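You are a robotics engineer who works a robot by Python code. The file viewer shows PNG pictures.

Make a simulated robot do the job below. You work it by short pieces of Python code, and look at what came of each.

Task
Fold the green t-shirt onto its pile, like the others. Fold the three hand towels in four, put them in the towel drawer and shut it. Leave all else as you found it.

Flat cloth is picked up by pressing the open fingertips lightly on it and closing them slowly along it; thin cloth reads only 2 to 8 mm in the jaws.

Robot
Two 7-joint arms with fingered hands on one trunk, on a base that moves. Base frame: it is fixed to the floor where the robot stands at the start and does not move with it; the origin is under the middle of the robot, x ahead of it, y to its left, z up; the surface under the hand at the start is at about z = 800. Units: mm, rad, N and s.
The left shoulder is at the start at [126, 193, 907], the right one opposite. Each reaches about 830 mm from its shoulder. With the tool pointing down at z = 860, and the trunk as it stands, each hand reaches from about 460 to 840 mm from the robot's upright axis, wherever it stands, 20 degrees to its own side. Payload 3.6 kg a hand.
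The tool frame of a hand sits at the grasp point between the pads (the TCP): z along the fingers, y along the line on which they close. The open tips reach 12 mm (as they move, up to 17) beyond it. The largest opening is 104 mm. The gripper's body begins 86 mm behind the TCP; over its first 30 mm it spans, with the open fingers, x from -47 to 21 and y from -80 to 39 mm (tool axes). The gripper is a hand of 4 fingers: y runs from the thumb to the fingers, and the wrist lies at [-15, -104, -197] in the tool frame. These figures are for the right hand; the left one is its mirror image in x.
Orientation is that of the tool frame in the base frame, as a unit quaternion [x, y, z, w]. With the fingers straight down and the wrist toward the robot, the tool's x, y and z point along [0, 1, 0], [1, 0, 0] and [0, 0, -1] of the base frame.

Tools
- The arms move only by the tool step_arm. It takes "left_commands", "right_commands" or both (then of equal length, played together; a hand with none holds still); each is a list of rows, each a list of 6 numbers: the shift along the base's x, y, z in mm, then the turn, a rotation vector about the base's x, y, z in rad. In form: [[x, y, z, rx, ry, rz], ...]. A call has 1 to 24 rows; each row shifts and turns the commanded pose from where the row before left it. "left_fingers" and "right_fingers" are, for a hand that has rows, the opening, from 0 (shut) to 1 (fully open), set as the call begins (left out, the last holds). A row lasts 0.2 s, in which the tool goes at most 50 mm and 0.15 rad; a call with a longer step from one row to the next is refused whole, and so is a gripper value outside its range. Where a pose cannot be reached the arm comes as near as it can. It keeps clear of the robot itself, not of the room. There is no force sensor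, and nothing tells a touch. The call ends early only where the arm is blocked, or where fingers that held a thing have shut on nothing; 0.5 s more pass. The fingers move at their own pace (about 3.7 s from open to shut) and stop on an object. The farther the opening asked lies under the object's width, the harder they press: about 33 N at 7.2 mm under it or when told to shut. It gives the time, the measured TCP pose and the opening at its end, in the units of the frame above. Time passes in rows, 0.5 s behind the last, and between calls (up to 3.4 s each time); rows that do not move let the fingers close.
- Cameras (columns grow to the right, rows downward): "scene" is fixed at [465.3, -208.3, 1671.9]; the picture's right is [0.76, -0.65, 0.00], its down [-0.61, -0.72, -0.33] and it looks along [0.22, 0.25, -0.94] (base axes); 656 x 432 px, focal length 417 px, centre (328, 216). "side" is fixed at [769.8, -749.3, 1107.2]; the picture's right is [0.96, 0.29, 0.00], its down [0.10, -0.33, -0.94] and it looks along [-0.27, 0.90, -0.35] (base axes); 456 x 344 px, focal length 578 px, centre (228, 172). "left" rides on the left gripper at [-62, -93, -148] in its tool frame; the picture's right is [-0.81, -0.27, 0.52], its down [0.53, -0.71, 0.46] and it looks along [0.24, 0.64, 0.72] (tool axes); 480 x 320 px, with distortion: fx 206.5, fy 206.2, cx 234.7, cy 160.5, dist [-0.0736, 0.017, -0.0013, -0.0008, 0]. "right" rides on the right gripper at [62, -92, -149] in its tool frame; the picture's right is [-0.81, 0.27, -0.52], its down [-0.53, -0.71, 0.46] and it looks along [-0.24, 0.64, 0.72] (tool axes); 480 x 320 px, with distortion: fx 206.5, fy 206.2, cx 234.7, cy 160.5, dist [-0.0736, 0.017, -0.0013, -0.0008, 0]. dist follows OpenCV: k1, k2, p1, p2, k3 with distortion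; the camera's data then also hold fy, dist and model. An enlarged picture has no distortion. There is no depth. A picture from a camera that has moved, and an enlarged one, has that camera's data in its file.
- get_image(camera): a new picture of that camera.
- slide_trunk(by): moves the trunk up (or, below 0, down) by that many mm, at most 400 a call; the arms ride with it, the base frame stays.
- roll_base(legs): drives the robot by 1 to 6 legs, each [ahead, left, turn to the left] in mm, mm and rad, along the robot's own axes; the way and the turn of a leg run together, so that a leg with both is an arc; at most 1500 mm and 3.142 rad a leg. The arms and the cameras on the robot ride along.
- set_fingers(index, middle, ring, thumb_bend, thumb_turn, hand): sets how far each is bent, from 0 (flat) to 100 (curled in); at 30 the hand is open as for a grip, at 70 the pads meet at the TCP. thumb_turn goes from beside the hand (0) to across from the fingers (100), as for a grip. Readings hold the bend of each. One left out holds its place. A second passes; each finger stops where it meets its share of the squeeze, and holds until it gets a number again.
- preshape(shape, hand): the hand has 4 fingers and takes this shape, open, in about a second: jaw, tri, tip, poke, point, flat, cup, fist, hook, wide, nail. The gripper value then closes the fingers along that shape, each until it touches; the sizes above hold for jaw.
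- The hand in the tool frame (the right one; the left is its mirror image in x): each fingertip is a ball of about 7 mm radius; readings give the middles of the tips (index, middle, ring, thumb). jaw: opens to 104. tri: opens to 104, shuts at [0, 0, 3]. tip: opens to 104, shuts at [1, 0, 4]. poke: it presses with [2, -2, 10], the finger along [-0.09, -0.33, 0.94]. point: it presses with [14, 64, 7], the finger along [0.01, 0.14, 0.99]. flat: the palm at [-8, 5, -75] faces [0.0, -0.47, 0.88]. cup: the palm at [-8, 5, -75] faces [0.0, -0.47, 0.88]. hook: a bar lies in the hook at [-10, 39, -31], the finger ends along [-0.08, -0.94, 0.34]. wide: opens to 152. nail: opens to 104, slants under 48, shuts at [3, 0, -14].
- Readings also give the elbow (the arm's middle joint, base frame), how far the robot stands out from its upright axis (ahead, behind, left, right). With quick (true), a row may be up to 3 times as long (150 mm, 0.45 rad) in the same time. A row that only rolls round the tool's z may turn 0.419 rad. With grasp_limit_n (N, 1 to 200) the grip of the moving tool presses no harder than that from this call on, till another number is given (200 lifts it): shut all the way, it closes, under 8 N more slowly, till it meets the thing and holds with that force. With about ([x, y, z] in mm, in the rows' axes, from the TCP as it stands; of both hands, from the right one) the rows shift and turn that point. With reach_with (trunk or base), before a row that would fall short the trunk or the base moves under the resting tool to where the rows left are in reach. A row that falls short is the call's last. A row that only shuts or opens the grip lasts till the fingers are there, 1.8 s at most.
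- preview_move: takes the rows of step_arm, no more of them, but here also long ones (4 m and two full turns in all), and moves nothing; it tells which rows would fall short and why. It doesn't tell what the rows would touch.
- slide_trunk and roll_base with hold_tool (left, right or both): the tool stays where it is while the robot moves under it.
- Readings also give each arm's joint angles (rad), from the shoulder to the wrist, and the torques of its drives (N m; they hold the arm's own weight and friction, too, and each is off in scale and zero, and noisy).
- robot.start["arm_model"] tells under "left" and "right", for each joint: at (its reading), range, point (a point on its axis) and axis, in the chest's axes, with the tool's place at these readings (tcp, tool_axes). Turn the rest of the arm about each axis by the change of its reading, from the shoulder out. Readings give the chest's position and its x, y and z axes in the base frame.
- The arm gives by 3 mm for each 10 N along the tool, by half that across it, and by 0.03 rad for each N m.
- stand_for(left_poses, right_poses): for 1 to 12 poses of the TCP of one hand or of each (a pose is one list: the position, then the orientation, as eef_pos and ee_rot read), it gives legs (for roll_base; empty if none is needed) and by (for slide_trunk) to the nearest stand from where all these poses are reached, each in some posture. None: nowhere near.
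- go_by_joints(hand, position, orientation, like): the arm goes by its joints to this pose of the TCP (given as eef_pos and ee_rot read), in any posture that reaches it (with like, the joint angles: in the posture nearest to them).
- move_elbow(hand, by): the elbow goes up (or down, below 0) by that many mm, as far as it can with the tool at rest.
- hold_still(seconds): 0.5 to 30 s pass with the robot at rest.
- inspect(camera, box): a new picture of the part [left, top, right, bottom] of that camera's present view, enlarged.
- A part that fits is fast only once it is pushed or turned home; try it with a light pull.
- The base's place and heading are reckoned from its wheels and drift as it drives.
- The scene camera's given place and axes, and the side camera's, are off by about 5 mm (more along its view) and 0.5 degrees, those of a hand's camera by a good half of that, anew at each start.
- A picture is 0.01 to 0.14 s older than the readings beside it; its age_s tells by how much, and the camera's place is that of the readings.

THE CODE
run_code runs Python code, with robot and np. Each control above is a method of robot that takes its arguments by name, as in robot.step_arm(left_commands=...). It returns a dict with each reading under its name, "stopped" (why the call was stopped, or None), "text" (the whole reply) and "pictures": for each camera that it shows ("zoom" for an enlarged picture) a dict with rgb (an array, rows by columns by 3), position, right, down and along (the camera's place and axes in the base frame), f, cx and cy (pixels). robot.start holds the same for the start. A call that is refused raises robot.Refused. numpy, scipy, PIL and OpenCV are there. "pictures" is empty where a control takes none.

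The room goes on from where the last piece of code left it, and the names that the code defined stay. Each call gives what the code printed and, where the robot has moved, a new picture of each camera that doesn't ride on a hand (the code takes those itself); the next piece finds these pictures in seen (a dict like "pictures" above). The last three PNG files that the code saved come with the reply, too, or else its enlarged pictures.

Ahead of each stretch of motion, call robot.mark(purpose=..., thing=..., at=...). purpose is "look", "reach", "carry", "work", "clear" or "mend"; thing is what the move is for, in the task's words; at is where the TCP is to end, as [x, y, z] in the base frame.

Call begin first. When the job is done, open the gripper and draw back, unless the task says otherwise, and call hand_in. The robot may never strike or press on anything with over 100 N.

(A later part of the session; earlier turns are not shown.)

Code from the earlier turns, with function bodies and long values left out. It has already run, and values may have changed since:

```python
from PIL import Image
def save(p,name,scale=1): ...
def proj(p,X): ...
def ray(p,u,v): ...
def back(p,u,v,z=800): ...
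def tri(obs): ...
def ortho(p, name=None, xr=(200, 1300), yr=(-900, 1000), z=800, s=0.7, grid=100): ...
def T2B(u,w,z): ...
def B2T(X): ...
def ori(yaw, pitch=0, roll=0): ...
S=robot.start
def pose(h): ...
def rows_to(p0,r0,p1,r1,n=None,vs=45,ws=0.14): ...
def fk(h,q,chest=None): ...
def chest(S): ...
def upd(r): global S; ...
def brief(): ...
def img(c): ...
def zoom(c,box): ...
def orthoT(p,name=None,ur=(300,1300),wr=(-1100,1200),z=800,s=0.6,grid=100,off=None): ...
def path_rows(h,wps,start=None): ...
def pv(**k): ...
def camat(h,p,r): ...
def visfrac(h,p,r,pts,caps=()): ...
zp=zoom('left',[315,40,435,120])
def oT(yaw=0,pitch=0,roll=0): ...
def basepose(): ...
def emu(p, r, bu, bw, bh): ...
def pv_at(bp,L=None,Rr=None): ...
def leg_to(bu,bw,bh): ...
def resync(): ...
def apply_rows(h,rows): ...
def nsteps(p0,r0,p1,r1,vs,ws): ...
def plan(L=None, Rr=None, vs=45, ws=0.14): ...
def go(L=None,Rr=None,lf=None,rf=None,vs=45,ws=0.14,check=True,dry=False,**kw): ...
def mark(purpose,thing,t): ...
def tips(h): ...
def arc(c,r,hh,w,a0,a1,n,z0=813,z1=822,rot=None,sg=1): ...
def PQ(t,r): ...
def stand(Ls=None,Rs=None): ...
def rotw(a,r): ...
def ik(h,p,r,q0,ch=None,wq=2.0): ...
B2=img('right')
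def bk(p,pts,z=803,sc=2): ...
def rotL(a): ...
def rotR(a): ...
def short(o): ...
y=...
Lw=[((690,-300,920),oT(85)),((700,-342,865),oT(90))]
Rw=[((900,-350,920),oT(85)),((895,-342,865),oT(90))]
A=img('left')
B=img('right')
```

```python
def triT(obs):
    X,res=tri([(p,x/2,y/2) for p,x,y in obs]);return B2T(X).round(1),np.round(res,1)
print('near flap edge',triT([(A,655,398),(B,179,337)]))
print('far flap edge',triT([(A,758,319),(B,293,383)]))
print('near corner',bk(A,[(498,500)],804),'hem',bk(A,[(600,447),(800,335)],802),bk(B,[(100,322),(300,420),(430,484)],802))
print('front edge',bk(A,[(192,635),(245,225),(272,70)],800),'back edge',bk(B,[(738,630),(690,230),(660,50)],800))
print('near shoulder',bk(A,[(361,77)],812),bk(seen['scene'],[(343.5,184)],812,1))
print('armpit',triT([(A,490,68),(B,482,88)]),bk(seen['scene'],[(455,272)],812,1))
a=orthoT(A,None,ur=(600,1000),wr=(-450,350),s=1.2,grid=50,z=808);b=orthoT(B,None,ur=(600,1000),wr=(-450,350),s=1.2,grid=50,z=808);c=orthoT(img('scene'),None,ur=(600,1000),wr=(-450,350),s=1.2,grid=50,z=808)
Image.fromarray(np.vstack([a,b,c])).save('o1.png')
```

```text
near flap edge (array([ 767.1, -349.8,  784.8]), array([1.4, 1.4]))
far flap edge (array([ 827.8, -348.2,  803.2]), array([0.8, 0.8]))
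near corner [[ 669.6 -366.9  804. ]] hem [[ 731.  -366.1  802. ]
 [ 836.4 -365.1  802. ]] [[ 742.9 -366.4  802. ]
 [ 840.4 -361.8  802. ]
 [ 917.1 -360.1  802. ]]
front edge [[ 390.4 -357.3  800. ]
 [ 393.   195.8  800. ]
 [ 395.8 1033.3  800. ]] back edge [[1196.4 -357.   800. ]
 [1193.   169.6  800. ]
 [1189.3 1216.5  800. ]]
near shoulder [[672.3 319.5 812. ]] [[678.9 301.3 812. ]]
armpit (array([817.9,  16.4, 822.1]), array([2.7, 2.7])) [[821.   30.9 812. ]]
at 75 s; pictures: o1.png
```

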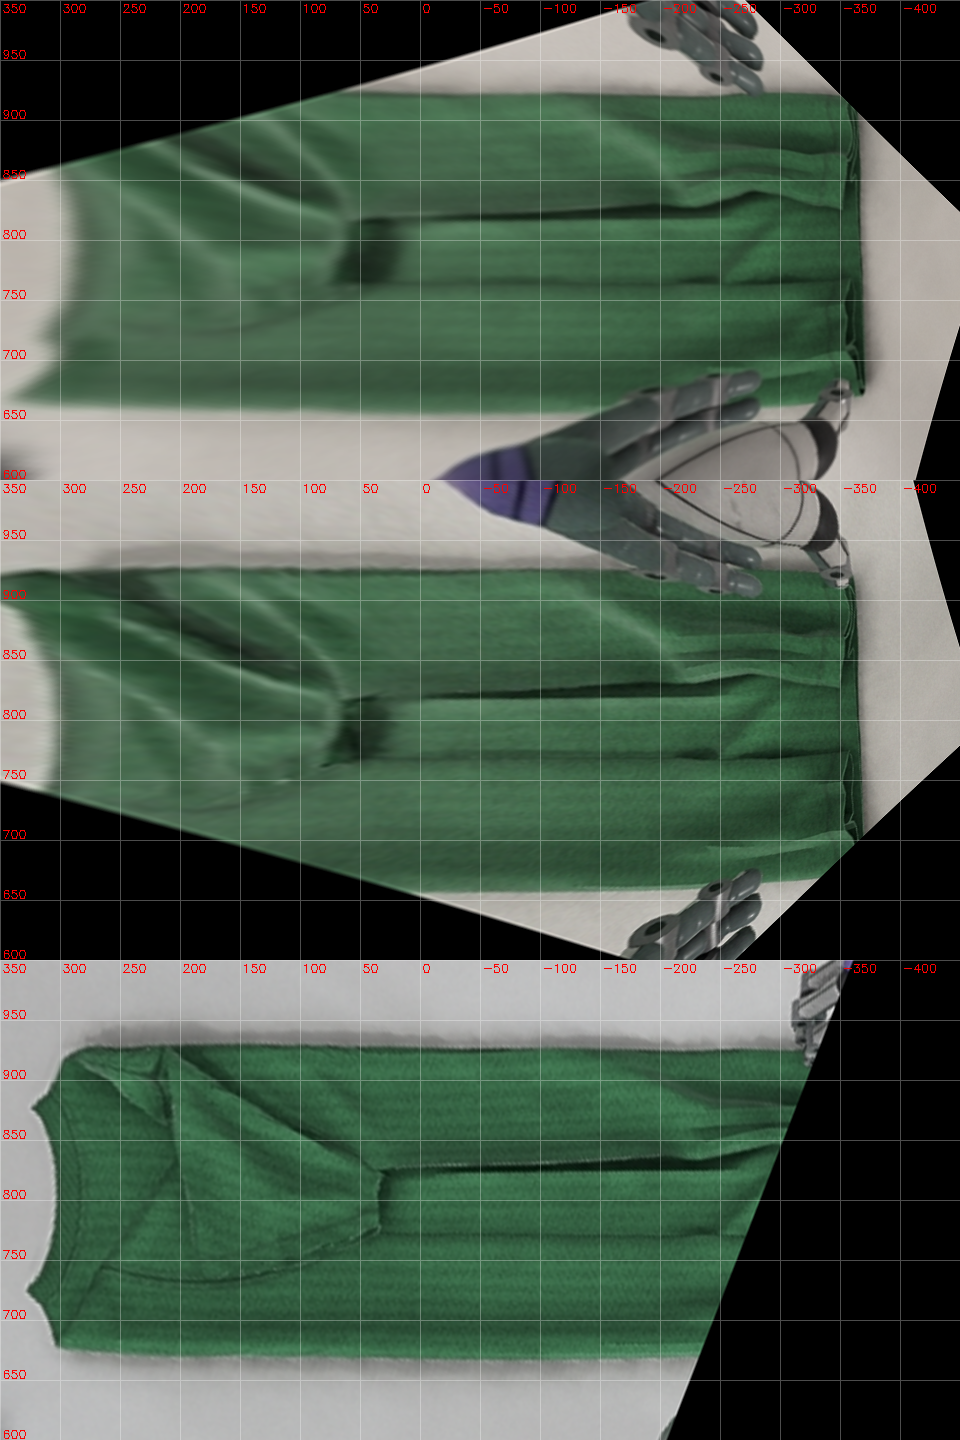

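```python
mark('reach','green t-shirt',(897,-321,815))
go([((695,-326,830),oT(90,1)),((695,-326,814.5),oT(90,1),3)],[((897,-321,830),oT(90,1)),((897,-321,814.5),oT(90,1),3)])
mark('work','green t-shirt',(897,228,835))
go([((695,-309,814),None,7),((695,-309,814),None,3)],[((897,-304,814),None,7),((897,-304,814),None,3)],lf=0,rf=0)
go([((695,-304,860),None,3)],[((897,-300,860),None,3)])
print(S['left_fingertips'],S['right_fingertips'],S['left_bend'],S['right_bend'])
A=img('left');B=img('right');save(A,'left.png',2);save(B,'right.png',2)
```

```text
left at [ 695.1 -325.3  816. ] err [0.1 0.7 1.5] ang 0.3 open 38.5
right at [ 897.8 -319.7  817.3] err [0.8 1.3 2.8] ang 0.2 open 38.8
left at [ 694.7 -308.9  816.3] err [-0.3  0.1  2.3] ang 0.2 open 0.0
right at [ 898.9 -302.9  817.6] err [1.9 1.1 3.6] ang 0.3 open 0.0
left at [ 695.3 -303.2  859.6] err [ 0.3  0.8 -0.4] ang 0.2 open 0.0
right at [ 897.7 -299.2  860. ] err [0.7 0.8 0. ] ang 0.3 open 0.0
[[-5.7, 2.3, 3.3], [9.3, 2.6, 3.6], [27.1, -0.4, 0.5], [0.2, -14.0, 2.8]] [[6.7, 4.2, 5.2], [-8.0, 4.2, 3.6], [-28.2, -0.8, -0.2], [0.7, -11.6, 4.0]] [70.0, 71.0, 72.0, 67.0, 100.0] [69.0, 71.0, 72.0, 68.0, 100.0]
at 80 s; pictures: scene, side, left.png, right.png
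```

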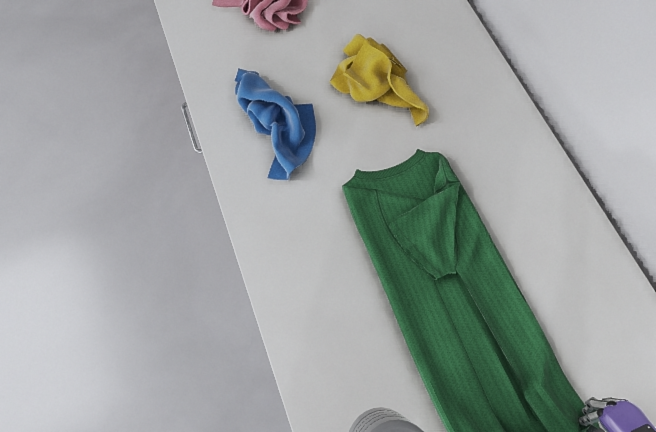

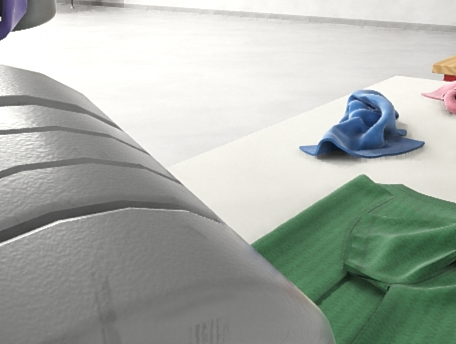

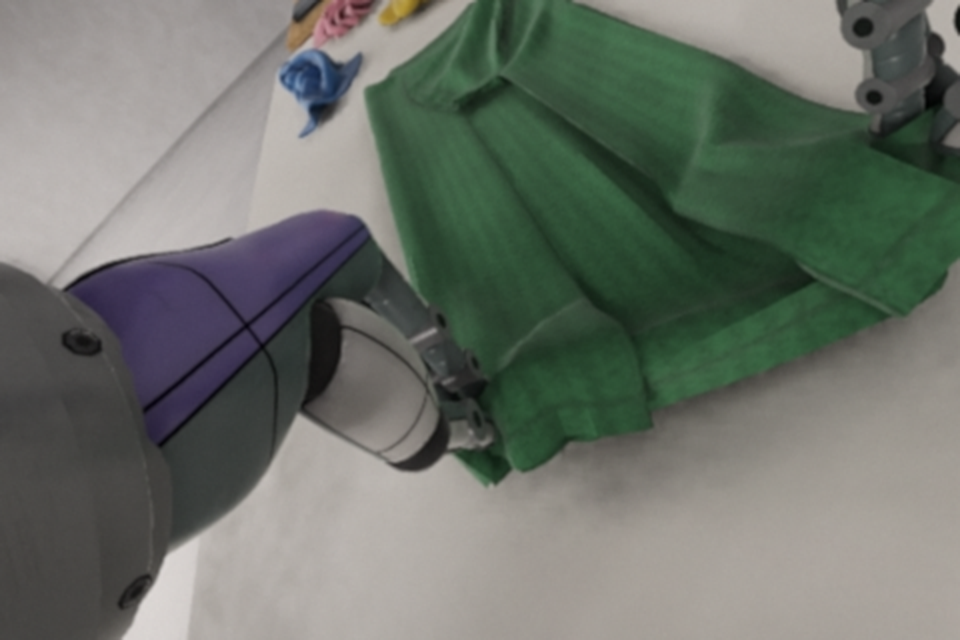

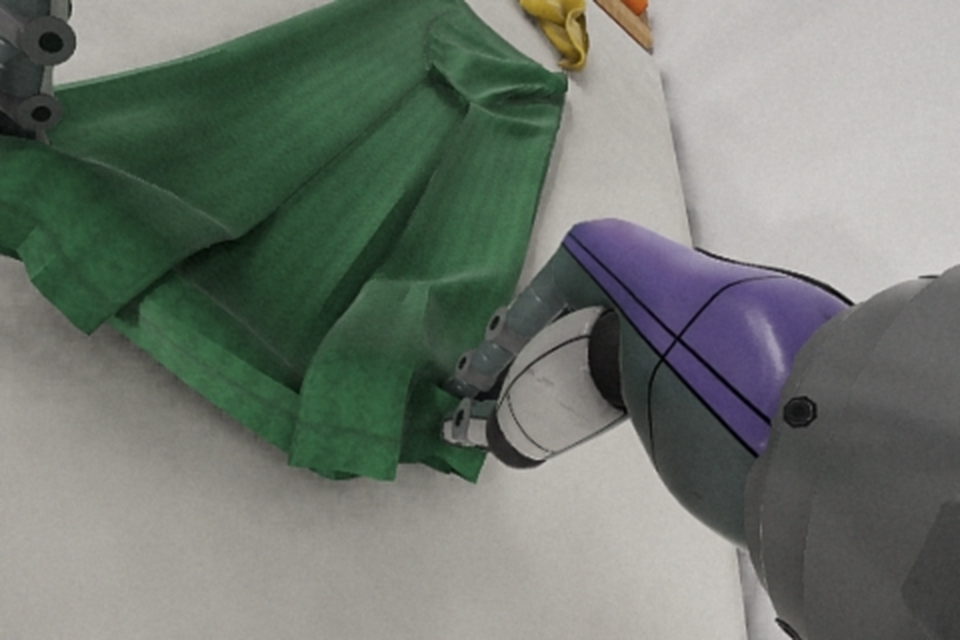

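```python
go([((694,-280,935),None),((693,-236,990),None)],[((899,-276,935),None),((900,-232,990),None)],vs=30)
u,w,h=basepose()
upd(robot.roll_base(legs=[leg_to(u+3,w+385,h)]));resync();brief();print(basepose())
A=img('left');B=img('right');save(A,'left.png',2);save(B,'right.png',2)
```

```text
left at [ 692.5 -234.8  988.9] err [-0.5  1.2 -1.1] ang 0.3 open 0.0
right at [ 900.  -230.9  989.6] err [-0.   1.1 -0.4] ang 0.2 open 0.0
left T [699.3 136.  989.4] B [704.8, -104.0, 989.4] open 0.0 q [ 2.5   0.02 -1.69  1.73  1.52 -1.94  2.46] elb [ 495.  244. 1221.]
right T [907.2 137.6 990. ] B [901.4, -171.6, 990.0] open 0.0 q [ 2.04  0.82 -1.18  1.44  1.62 -1.24 -0.25] elb [ 820. -228. 1099.]
base [257.8, -224.4, 0.37] chest [320.3, -202.4, 1120.7] [0.7913, 0.3031, -0.5311] trunk [-342.0, 194.0] out [670.0, 280.0, 260.0, 480.0] clock 87.4
(np.float64(317.6997592135946), np.float64(-126.02802464382296), np.float64(40.59943841984045))
at 87 s; pictures: scene, side, left.png, right.png
```

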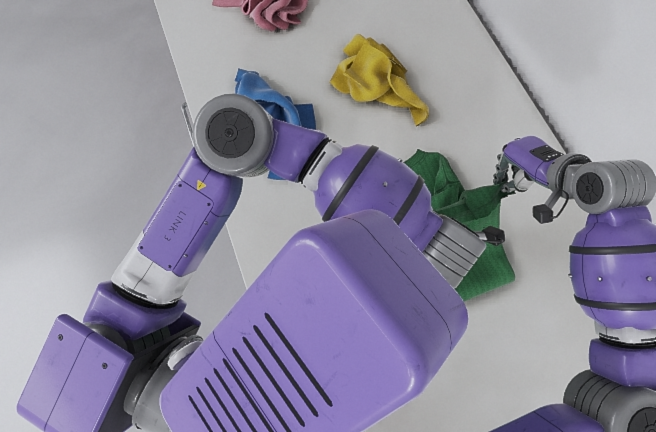

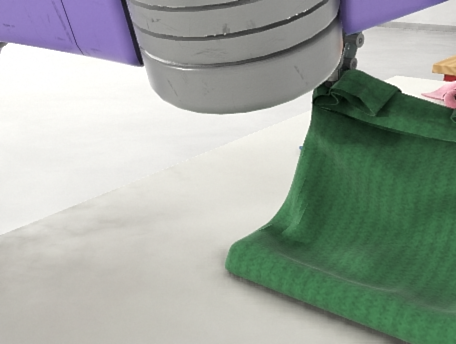

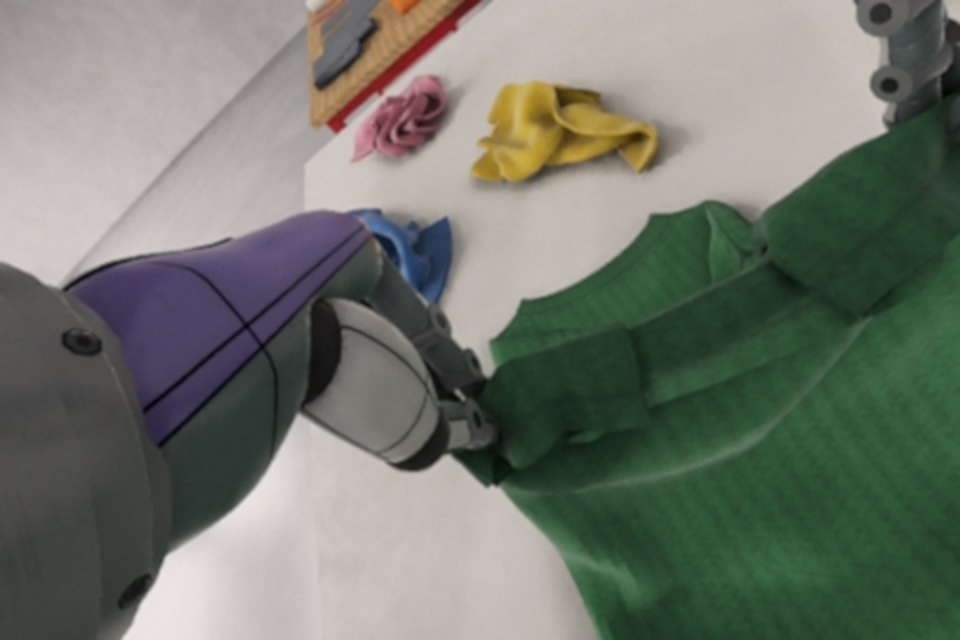

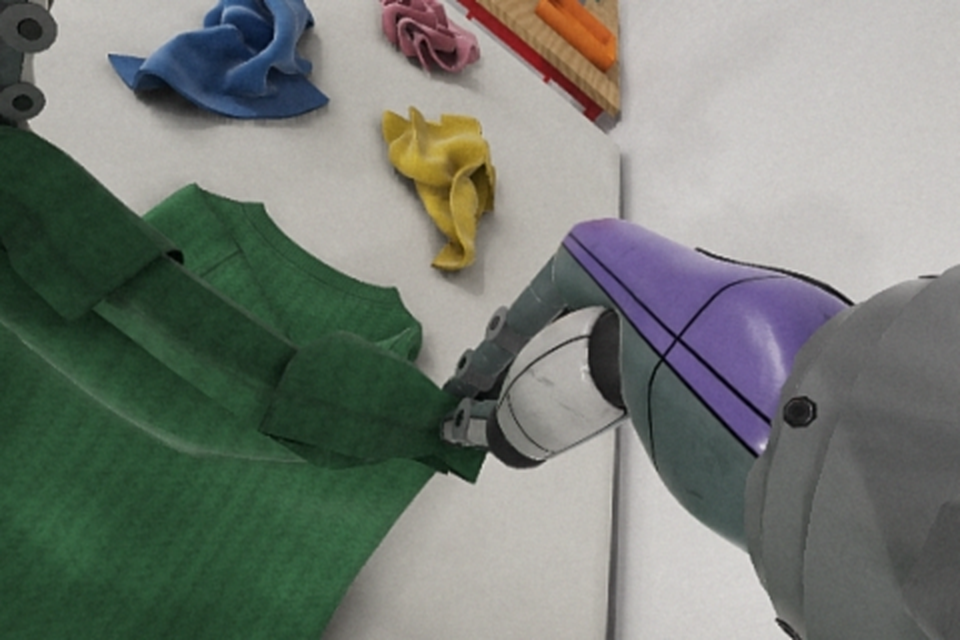

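```python
print('near collar tip',triT([(A,522,300),(B,263,204)]),'far tip',triT([(A,652,215),(B,396,288)]),'near sh',triT([(A,490,340),(B,194,183)]))
print(bk(A,[(522,300),(652,215),(490,340),(730,205)],806),bk(B,[(263,204),(396,288),(194,183),(421,335)],806))
print('fold nose',bk(seen['scene'],[(515,280),(468,301)],812,1),bk(seen['side'],[(228,272),(380,342)],803,1))
print('scene collar',bk(seen['scene'],[(419,149)],806,1))
```

```text
near collar tip (array([710.2, 353.4, 778.2]), array([0.7, 0.7])) far tip (array([873.5, 342.8, 789. ]), array([1.6, 1.6])) near sh (array([663.1, 310. , 801.9]), array([0.2, 0.2]))
[[714.2 328.2 806. ]
 [867.6 325.9 806. ]
 [664.4 306.5 806. ]
 [920.8 284.  806. ]] [[720.4 330.2 806. ]
 [872.1 330.3 806. ]
 [665.3 307.  806. ]
 [917.1 294.7 806. ]]
fold nose [[929.3 -29.2 812. ]
 [818.3 -32.3 812. ]] [[665.5 -29.7 803. ]
 [837.5 -47.1 803. ]]
scene collar [[877.9 322.5 806. ]]
at 87 s; pictures: none, as the robot has not moved
```

```python
go([((695,180,935),oT(90,-3)),((693,210,880),oT(90,-8)),((692,222,842),oT(90,-12))],[((901,180,935),oT(90,-3)),((898,208,880),oT(90,-8)),((897,220,846),oT(90,-12))],vs=22)
brief()
A=img('left');B=img('right');save(A,'left.png',2);save(B,'right.png',2)
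```

```text
left at [692.  222.5 841.9] err [-0.   0.5 -0.1] ang 0.1 open 0.0
right at [897.5 220.  845.9] err [ 0.5 -0.  -0.1] ang 0.1 open 0.0
left T [692.  222.5 841.9] B [726.6, -20.0, 841.9] open 0.0 q [ 2.29  0.28 -1.94  1.74  1.35 -1.53  2.34] elb [ 451.  317. 1149.]
right T [897.5 220.  845.9] B [919.6, -90.6, 845.9] open 0.0 q [ 1.93  0.41 -1.32  0.98  1.47 -1.19 -0.35] elb [ 794. -106. 1058.]
base [257.8, -224.2, 0.37] chest [320.2, -202.0, 1121.1] [0.7915, 0.303, -0.5307] trunk [-342.0, 194.0] out [730.0, 280.0, 320.0, 360.0] clock 89.6
at 90 s; pictures: scene, side, left.png, right.png
```

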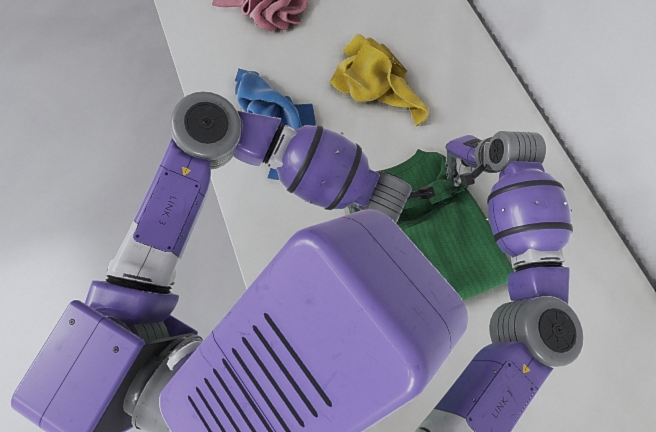

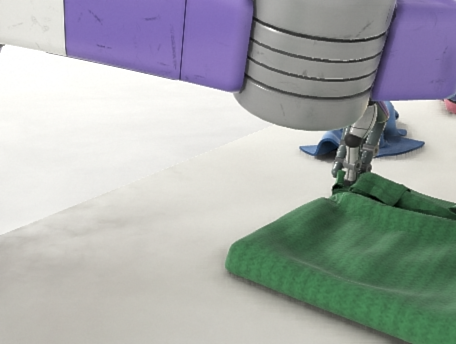

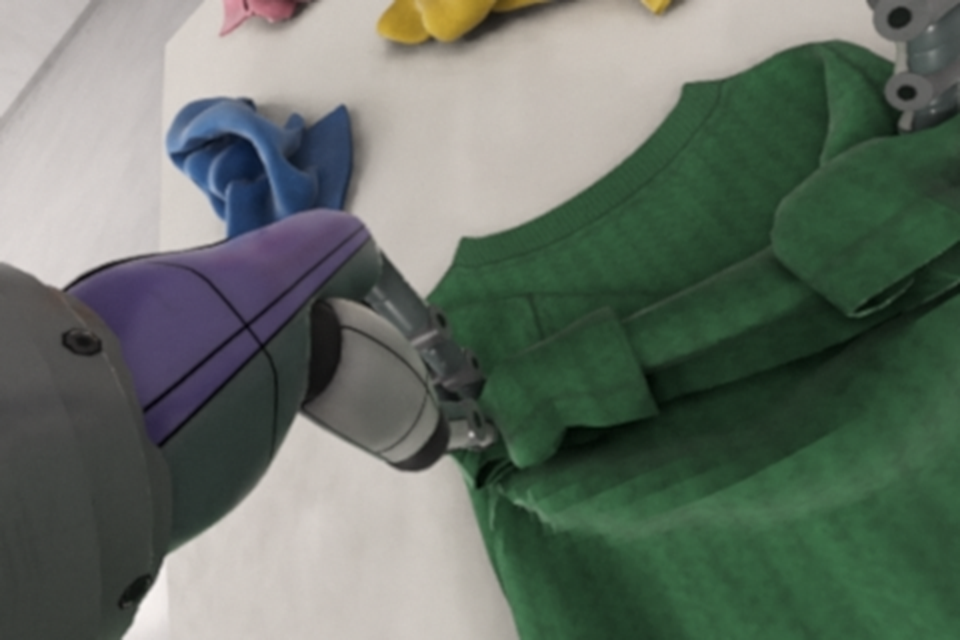

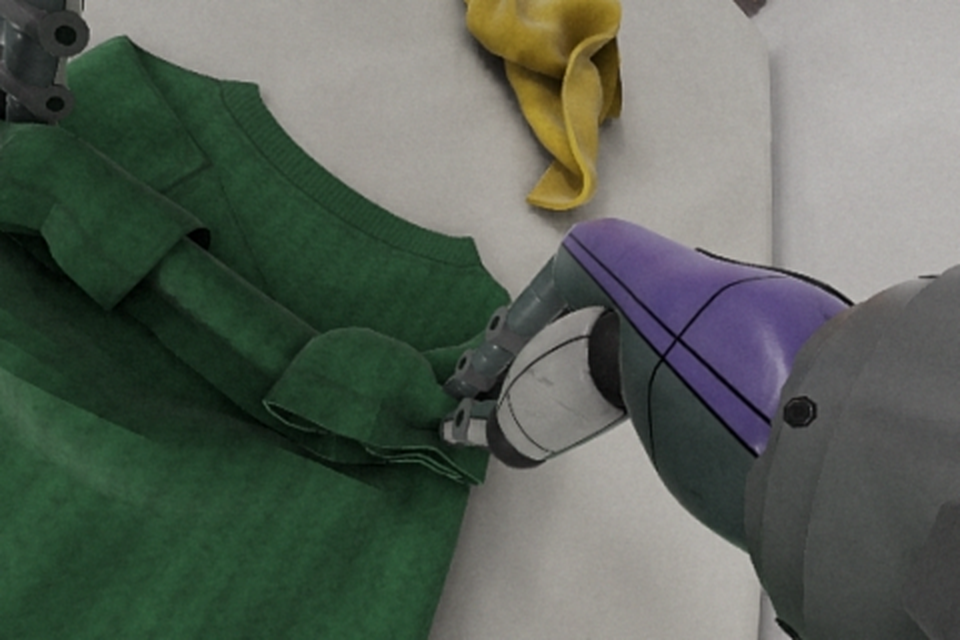

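```python
go([((692,230,842),oT(90,-6),2)],[((897,228,846),oT(90,-6),2)])
go([((700,228,844),oT(90,4),10)],[((890,226,848),oT(90,4),10)],lf=0.65,rf=0.65)
A=img('left');B=img('right');save(A,'left.png',2);save(B,'right.png',2)
save(zoom('side',[280,130,456,262]),'z1.png',2)
print(tips('left').round(),tips('right').round())
```

```text
left at [691.9 230.4 842.4] err [-0.1  0.4  0.4] ang 0.2 open 0.0
right at [897.  227.9 845.7] err [ 0.  -0.1 -0.3] ang 0.2 open 0.0
left at [700.  226.9 844.1] err [-0.  -1.1  0.1] ang 0.3 open 66.0
right at [890.7 225.4 847.7] err [ 0.7 -0.6 -0.3] ang 0.2 open 67.2
[[706. 268. 843.]
 [689. 267. 842.]
 [673. 267. 846.]
 [700. 185. 838.]] [[884. 266. 846.]
 [901. 266. 846.]
 [919. 267. 851.]
 [890. 183. 842.]]
at 94 s; pictures: scene, side, left.png, right.png, z1.png
```

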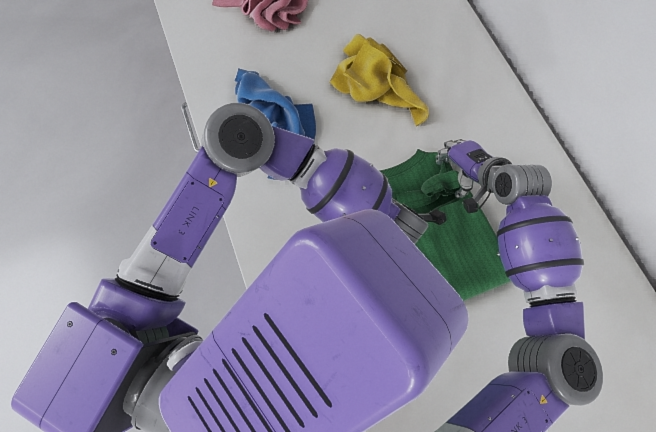

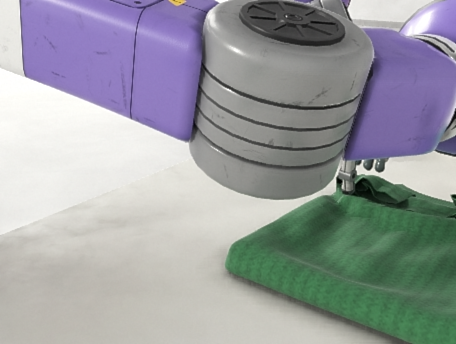

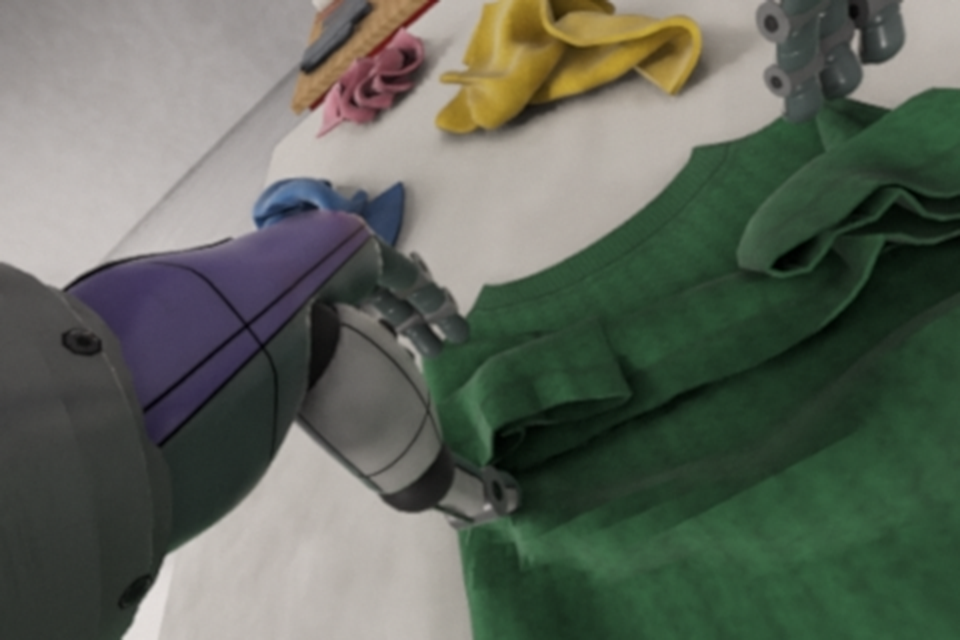

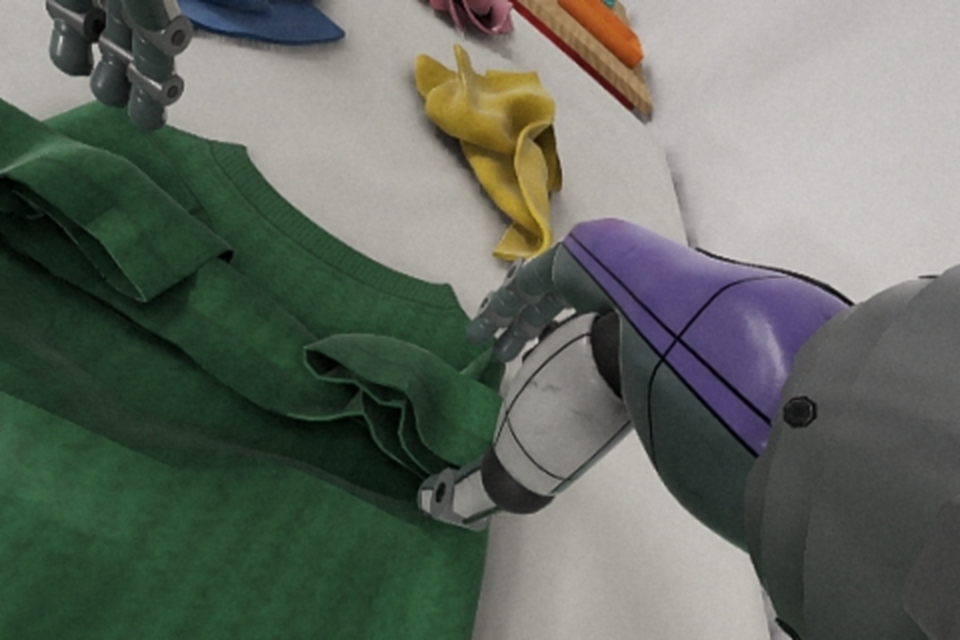

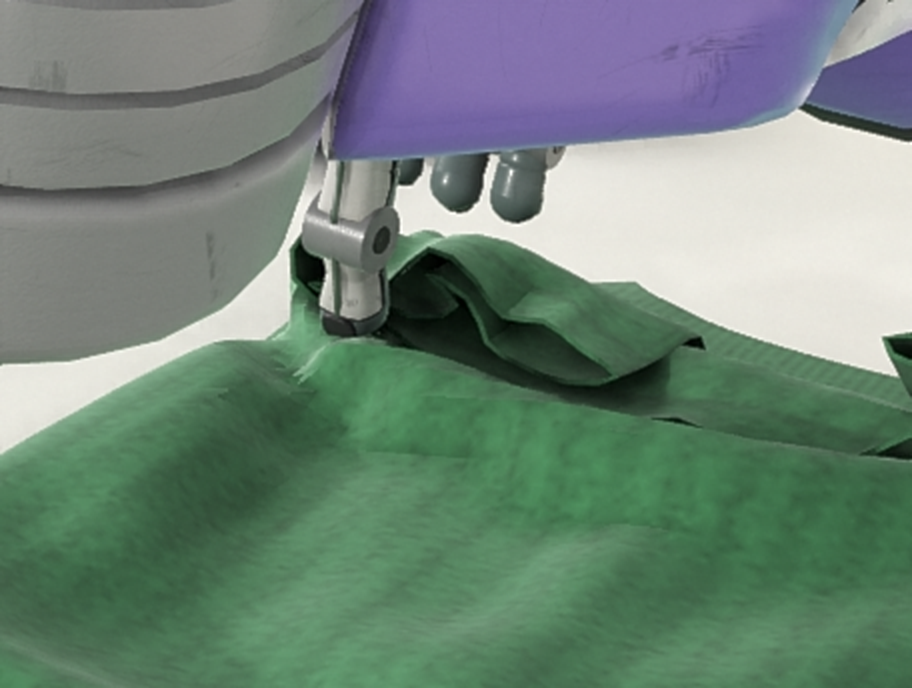

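```python
go([((712,228,842),oT(90,12),2),((712,280,839),None,5),((710,336,837),None,5),((708,335,900),None,3)],[((878,226,845),oT(90,12),2),((878,278,841),None,5),((880,334,839),None,5),((880,325,900),None,3)])
A=img('left');B=img('right');save(A,'left.png',2);save(B,'right.png',2)
```

```text
left at [707.7 335.  900.1] err [-0.3 -0.   0.1] ang 0.1 open 65.5
right at [881.  324.3 899.7] err [ 1.  -0.7 -0.3] ang 0.1 open 67.5
at 97 s; pictures: scene, side, left.png, right.png
```

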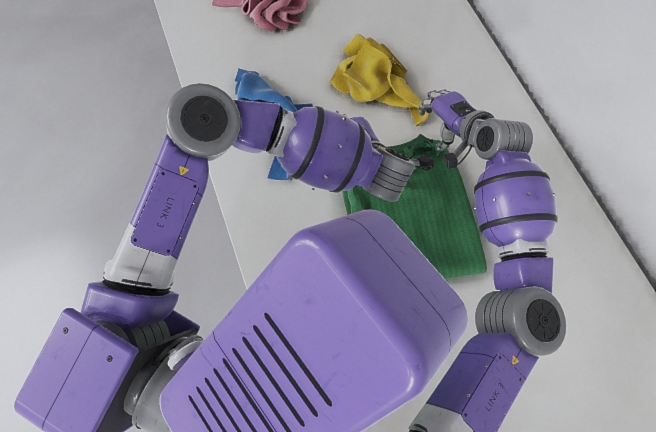

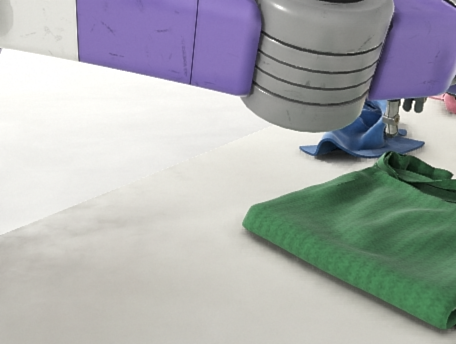

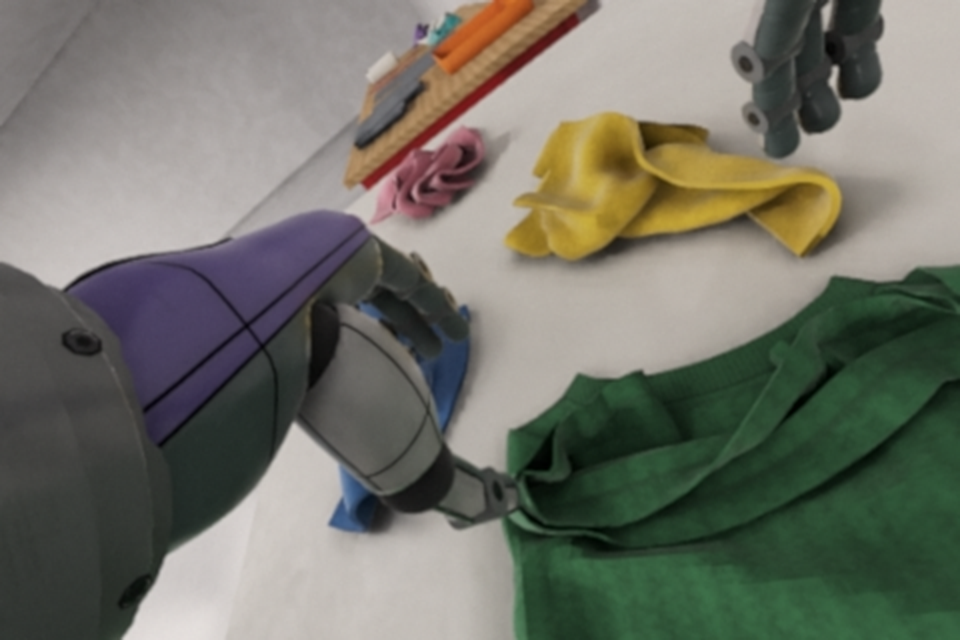

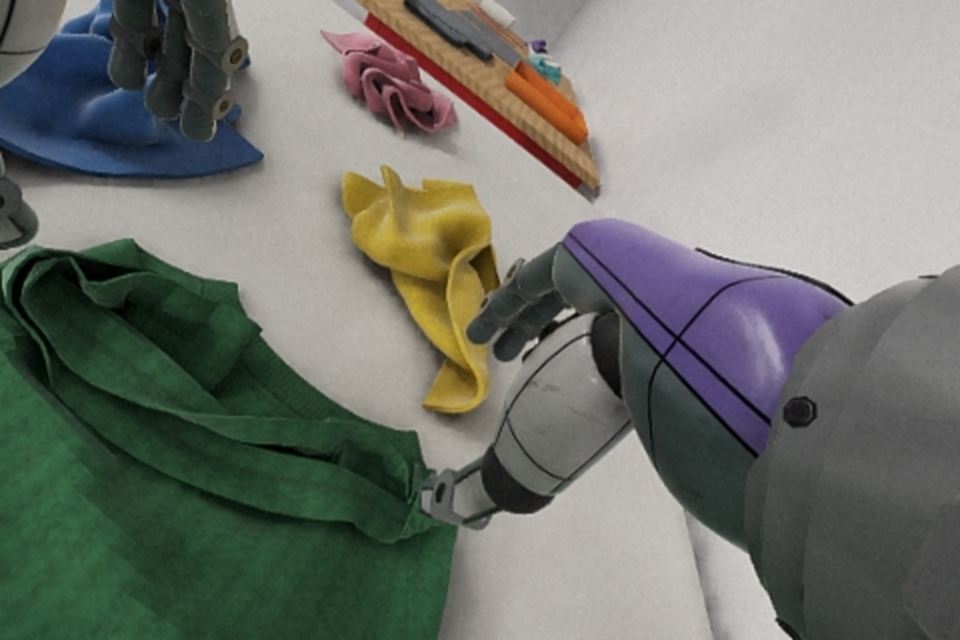

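```python
a=orthoT(A,None,ur=(620,980),wr=(-80,420),s=1.8,grid=50,z=812);b=orthoT(B,None,ur=(620,980),wr=(-80,420),s=1.8,grid=50,z=812);c=orthoT(img('scene'),None,ur=(620,980),wr=(-80,420),s=1.8,grid=50,z=812)
Image.fromarray(np.vstack([a,b])).save('o1.png');Image.fromarray(c).save('o2.png')
save(zoom('side',[230,130,456,344]),'z1.png',3)
print(bk(A,[(579,373),(835,277),(509,430)],806),bk(B,[(238,283),(416,432),(133,239)],806))
print('fold nose',bk(seen['scene'],[(486,272),(447,278)],812,1),bk(seen['side'],[(243,227),(448,331)],803,1))
```

```text
[[743.5 394.6 806. ]
 [891.3 361.  806. ]
 [683.8 382.  806. ]] [[748.  398.3 806. ]
 [895.7 365.6 806. ]
 [687.  385.  806. ]]
fold nose [[881.3   7.5 812. ]
 [799.7  25.7 812. ]] [[617.3  66.6 803. ]
 [879.1   2.5 803. ]]
at 98 s; pictures: o1.png, o2.png, z1.png
```

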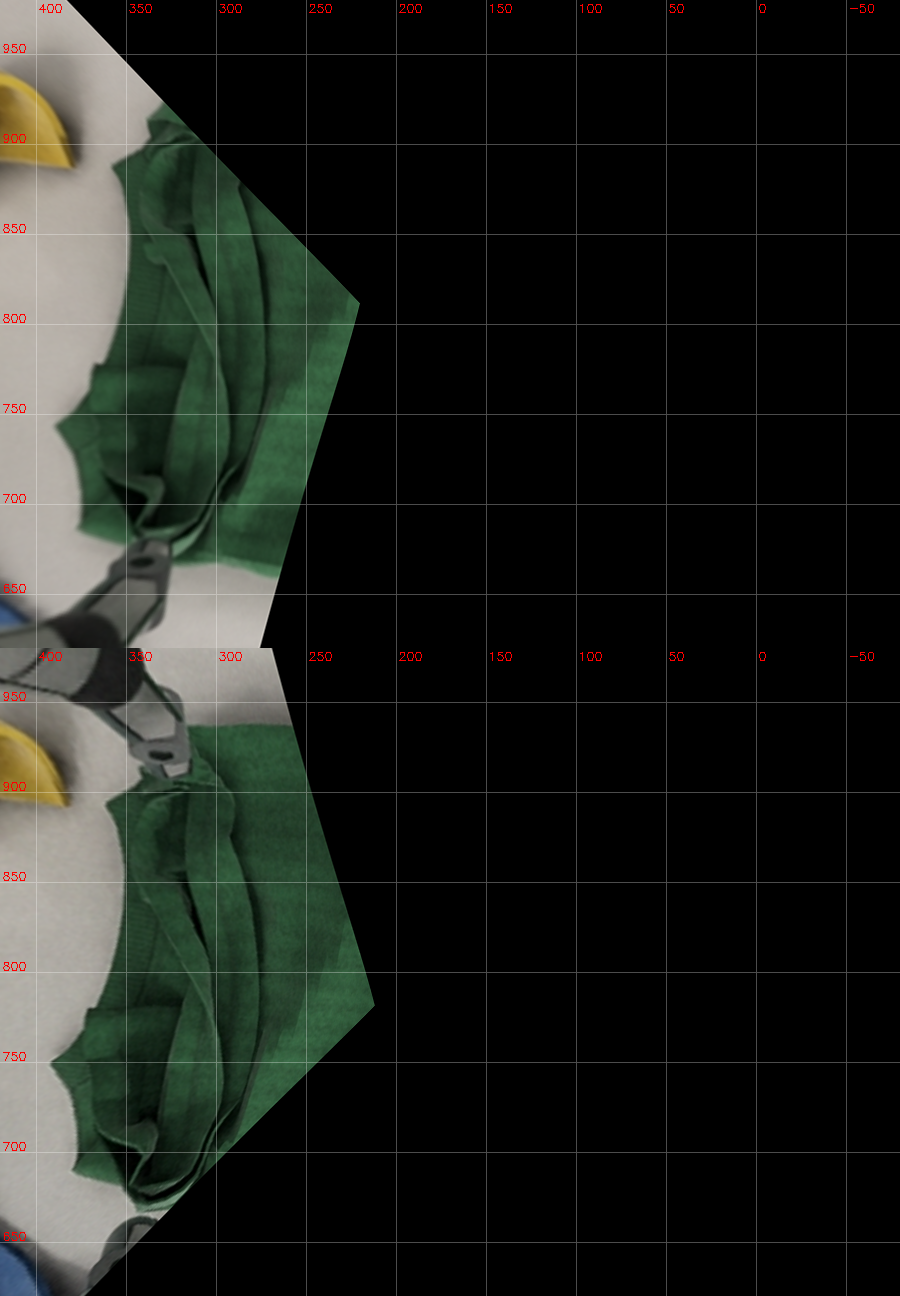

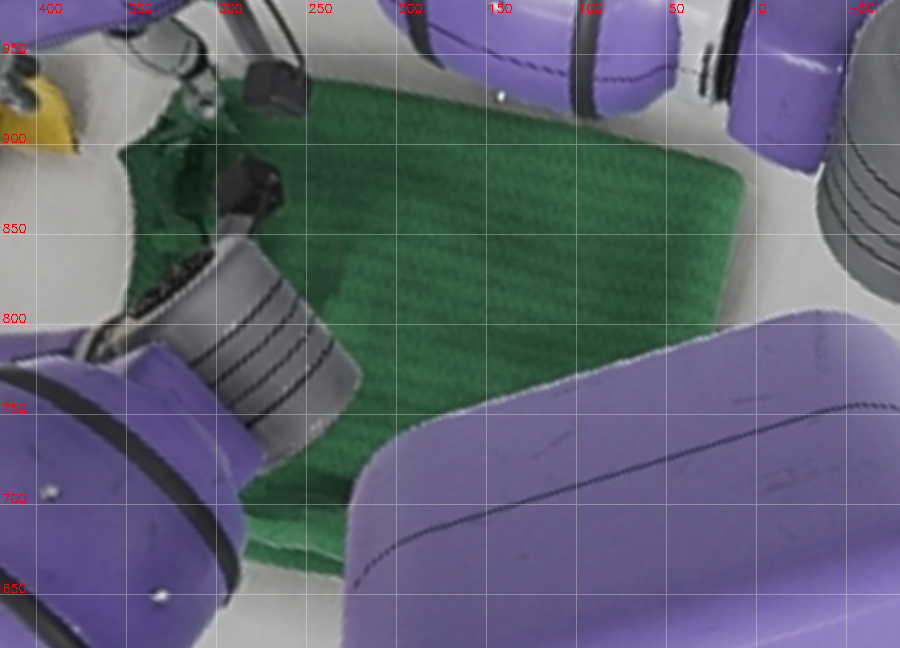

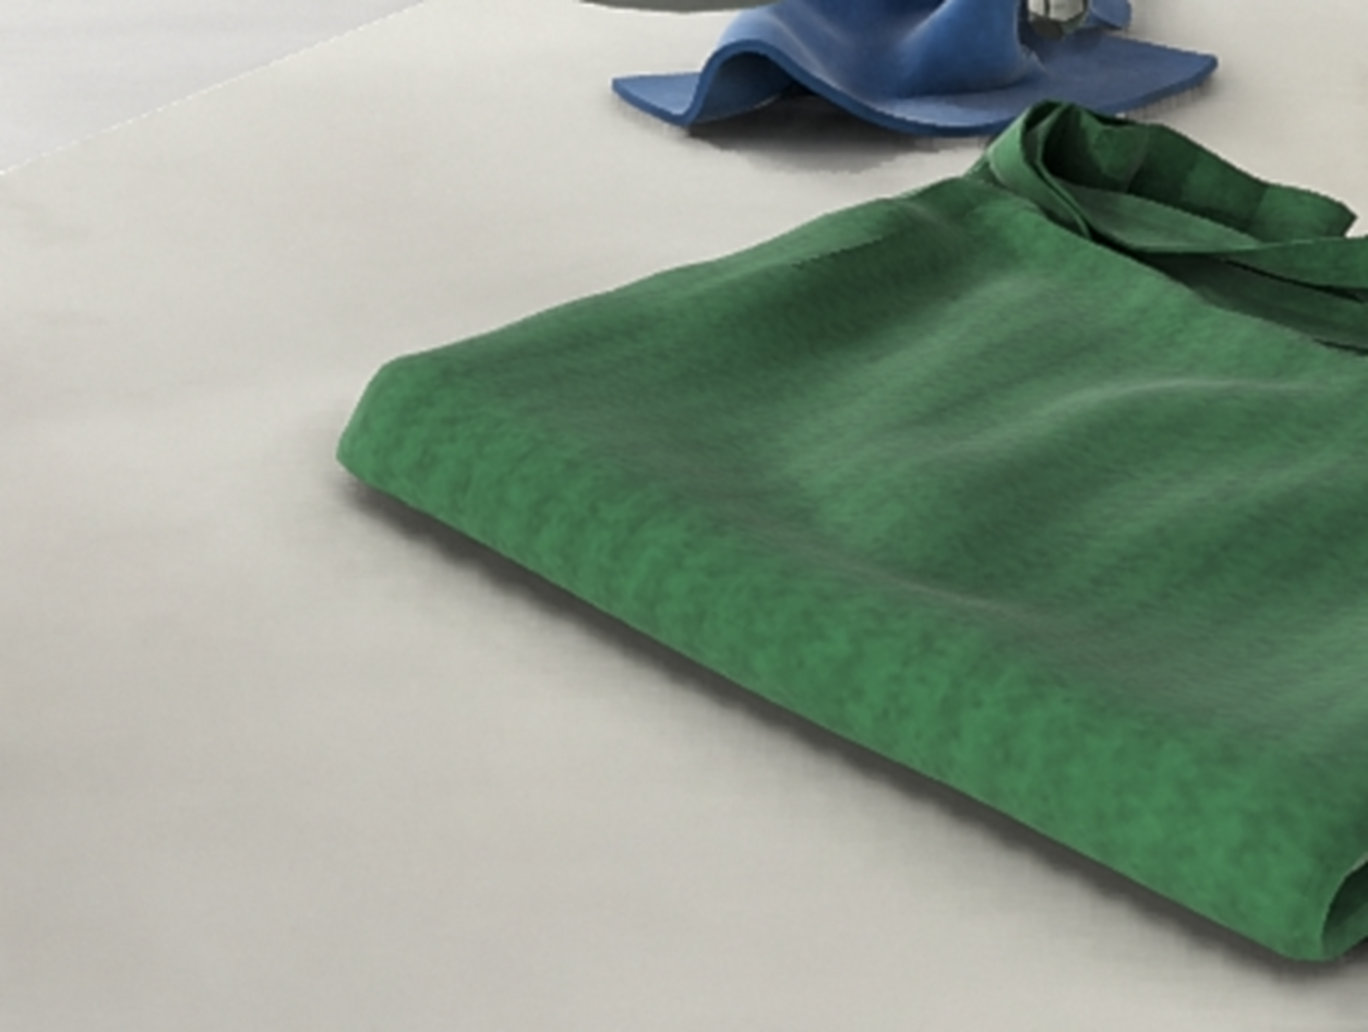

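```python
YW=76.5
ax_=np.array([np.cos(np.radians(YW)),np.sin(np.radians(YW))]);lt_=np.array([-ax_[1],ax_[0]])
N0=np.array([748.,40.])
def np_(s,side,z): p=N0+s*ax_+side*lt_;return (p[0],p[1],z)
for bp in [(305,-330,40),(300,-380,40),(300,-300,35)]:
    def seq(sd): return [(T2B(*np_(8,sd,880)),oT(YW,22)),(T2B(*np_(8,sd,822)),oT(YW,22)),(T2B(*np_(20,sd,818)),oT(YW,35)),(T2B(*np_(50,sd,950)),oT(YW,25)),(T2B(*np_(130,sd,1100)),oT(YW,15)),(T2B(*np_(130,sd,1230)),oT(YW,15))]
    print(bp,short(pv_at(bp,seq(100),seq(-100))))
```

```text
(305, -330, 40) ['right:row 6 (row 6: the arm is stretched; short by 42.0 mm and 0.0 rad; the last pose is in reach with the trunk mov']
(300, -380, 40) ['right:row 5, 6 (row 5: the arm is stretched; short by 14.0 mm and 0.017 rad; no clear posture reaches the last pose ']
(300, -300, 35) ['right:row 6 (row 6: the arm is stretched; short by 40.0 mm and 0.0 rad; the last pose is in reach with the trunk mov']
at 98 s; pictures: scene, side
```

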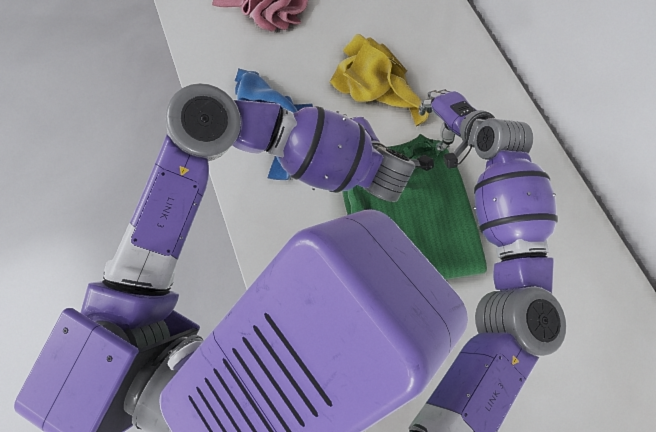

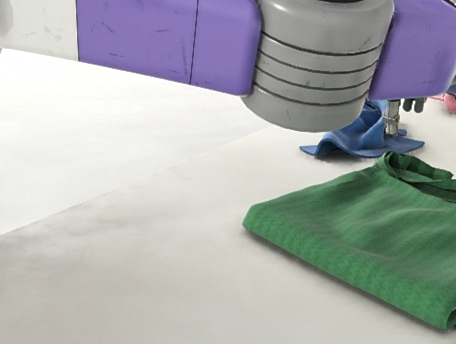

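```python
mark('reach','green t-shirt',np_(0,-100,860))
upd(robot.roll_base(legs=[leg_to(305,-310,40)]));resync();brief();print(basepose())
go([(np_(-5,100,885),oT(YW,15)),(np_(-5,100,865),oT(YW,20))],[(np_(-5,-100,885),oT(YW,15)),(np_(-5,-100,865),oT(YW,20))],lf=0.42,rf=0.42);brief()
A=img('left');B=img('right');save(A,'left.png',2);save(B,'right.png',2)
```

```text
left T [698.  146.2 900.2] B [706.9, -93.9, 900.2] open 65.5 q [ 2.41  0.25 -2.06  1.64  1.14 -1.66  2.25] elb [ 442.  122. 1182.]
right T [870.4 135.  899.8] B [865.8, -161.8, 899.8] open 67.5 q [ 1.91  0.33 -1.21  0.95  1.53 -0.86 -0.4 ] elb [ 771. -274. 1052.]
base [188.1, -395.3, 0.361] chest [246.1, -373.5, 1120.1] [0.7933, 0.2976, -0.5312] trunk [-342.0, 195.0] out [780.0, 280.0, 320.0, 340.0] clock 100.0
(np.float64(308.7234773935716), np.float64(-310.37640777936207), np.float64(40.08377640422272))
left at [650.2  58.8 864.8] err [ 0.6  0.3 -0.2] ang 0.3 open 44.0
right at [844.6  11.6 864.9] err [ 0.5 -0.2 -0.1] ang 0.2 open 41.0
left T [650.2  58.8 864.8] B [632.8, -160.5, 864.8] open 44.0 q [ 2.37  0.17 -2.13  2.04  0.97 -1.82  2.56] elb [ 463.  106. 1170.]
right T [844.6  11.6 864.9] B [800.5, -269.6, 864.9] open 41.0 q [ 1.66  0.85 -1.24  1.77  0.94 -0.64  0.39] elb [ 790. -441. 1015.]
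base [188.1, -395.5, 0.361] chest [246.3, -373.5, 1120.5] [0.7933, 0.2977, -0.5311] trunk [-342.0, 195.0] out [680.0, 280.0, 290.0, 480.0] clock 101.3
at 101 s; pictures: scene, side, left.png, right.png
```

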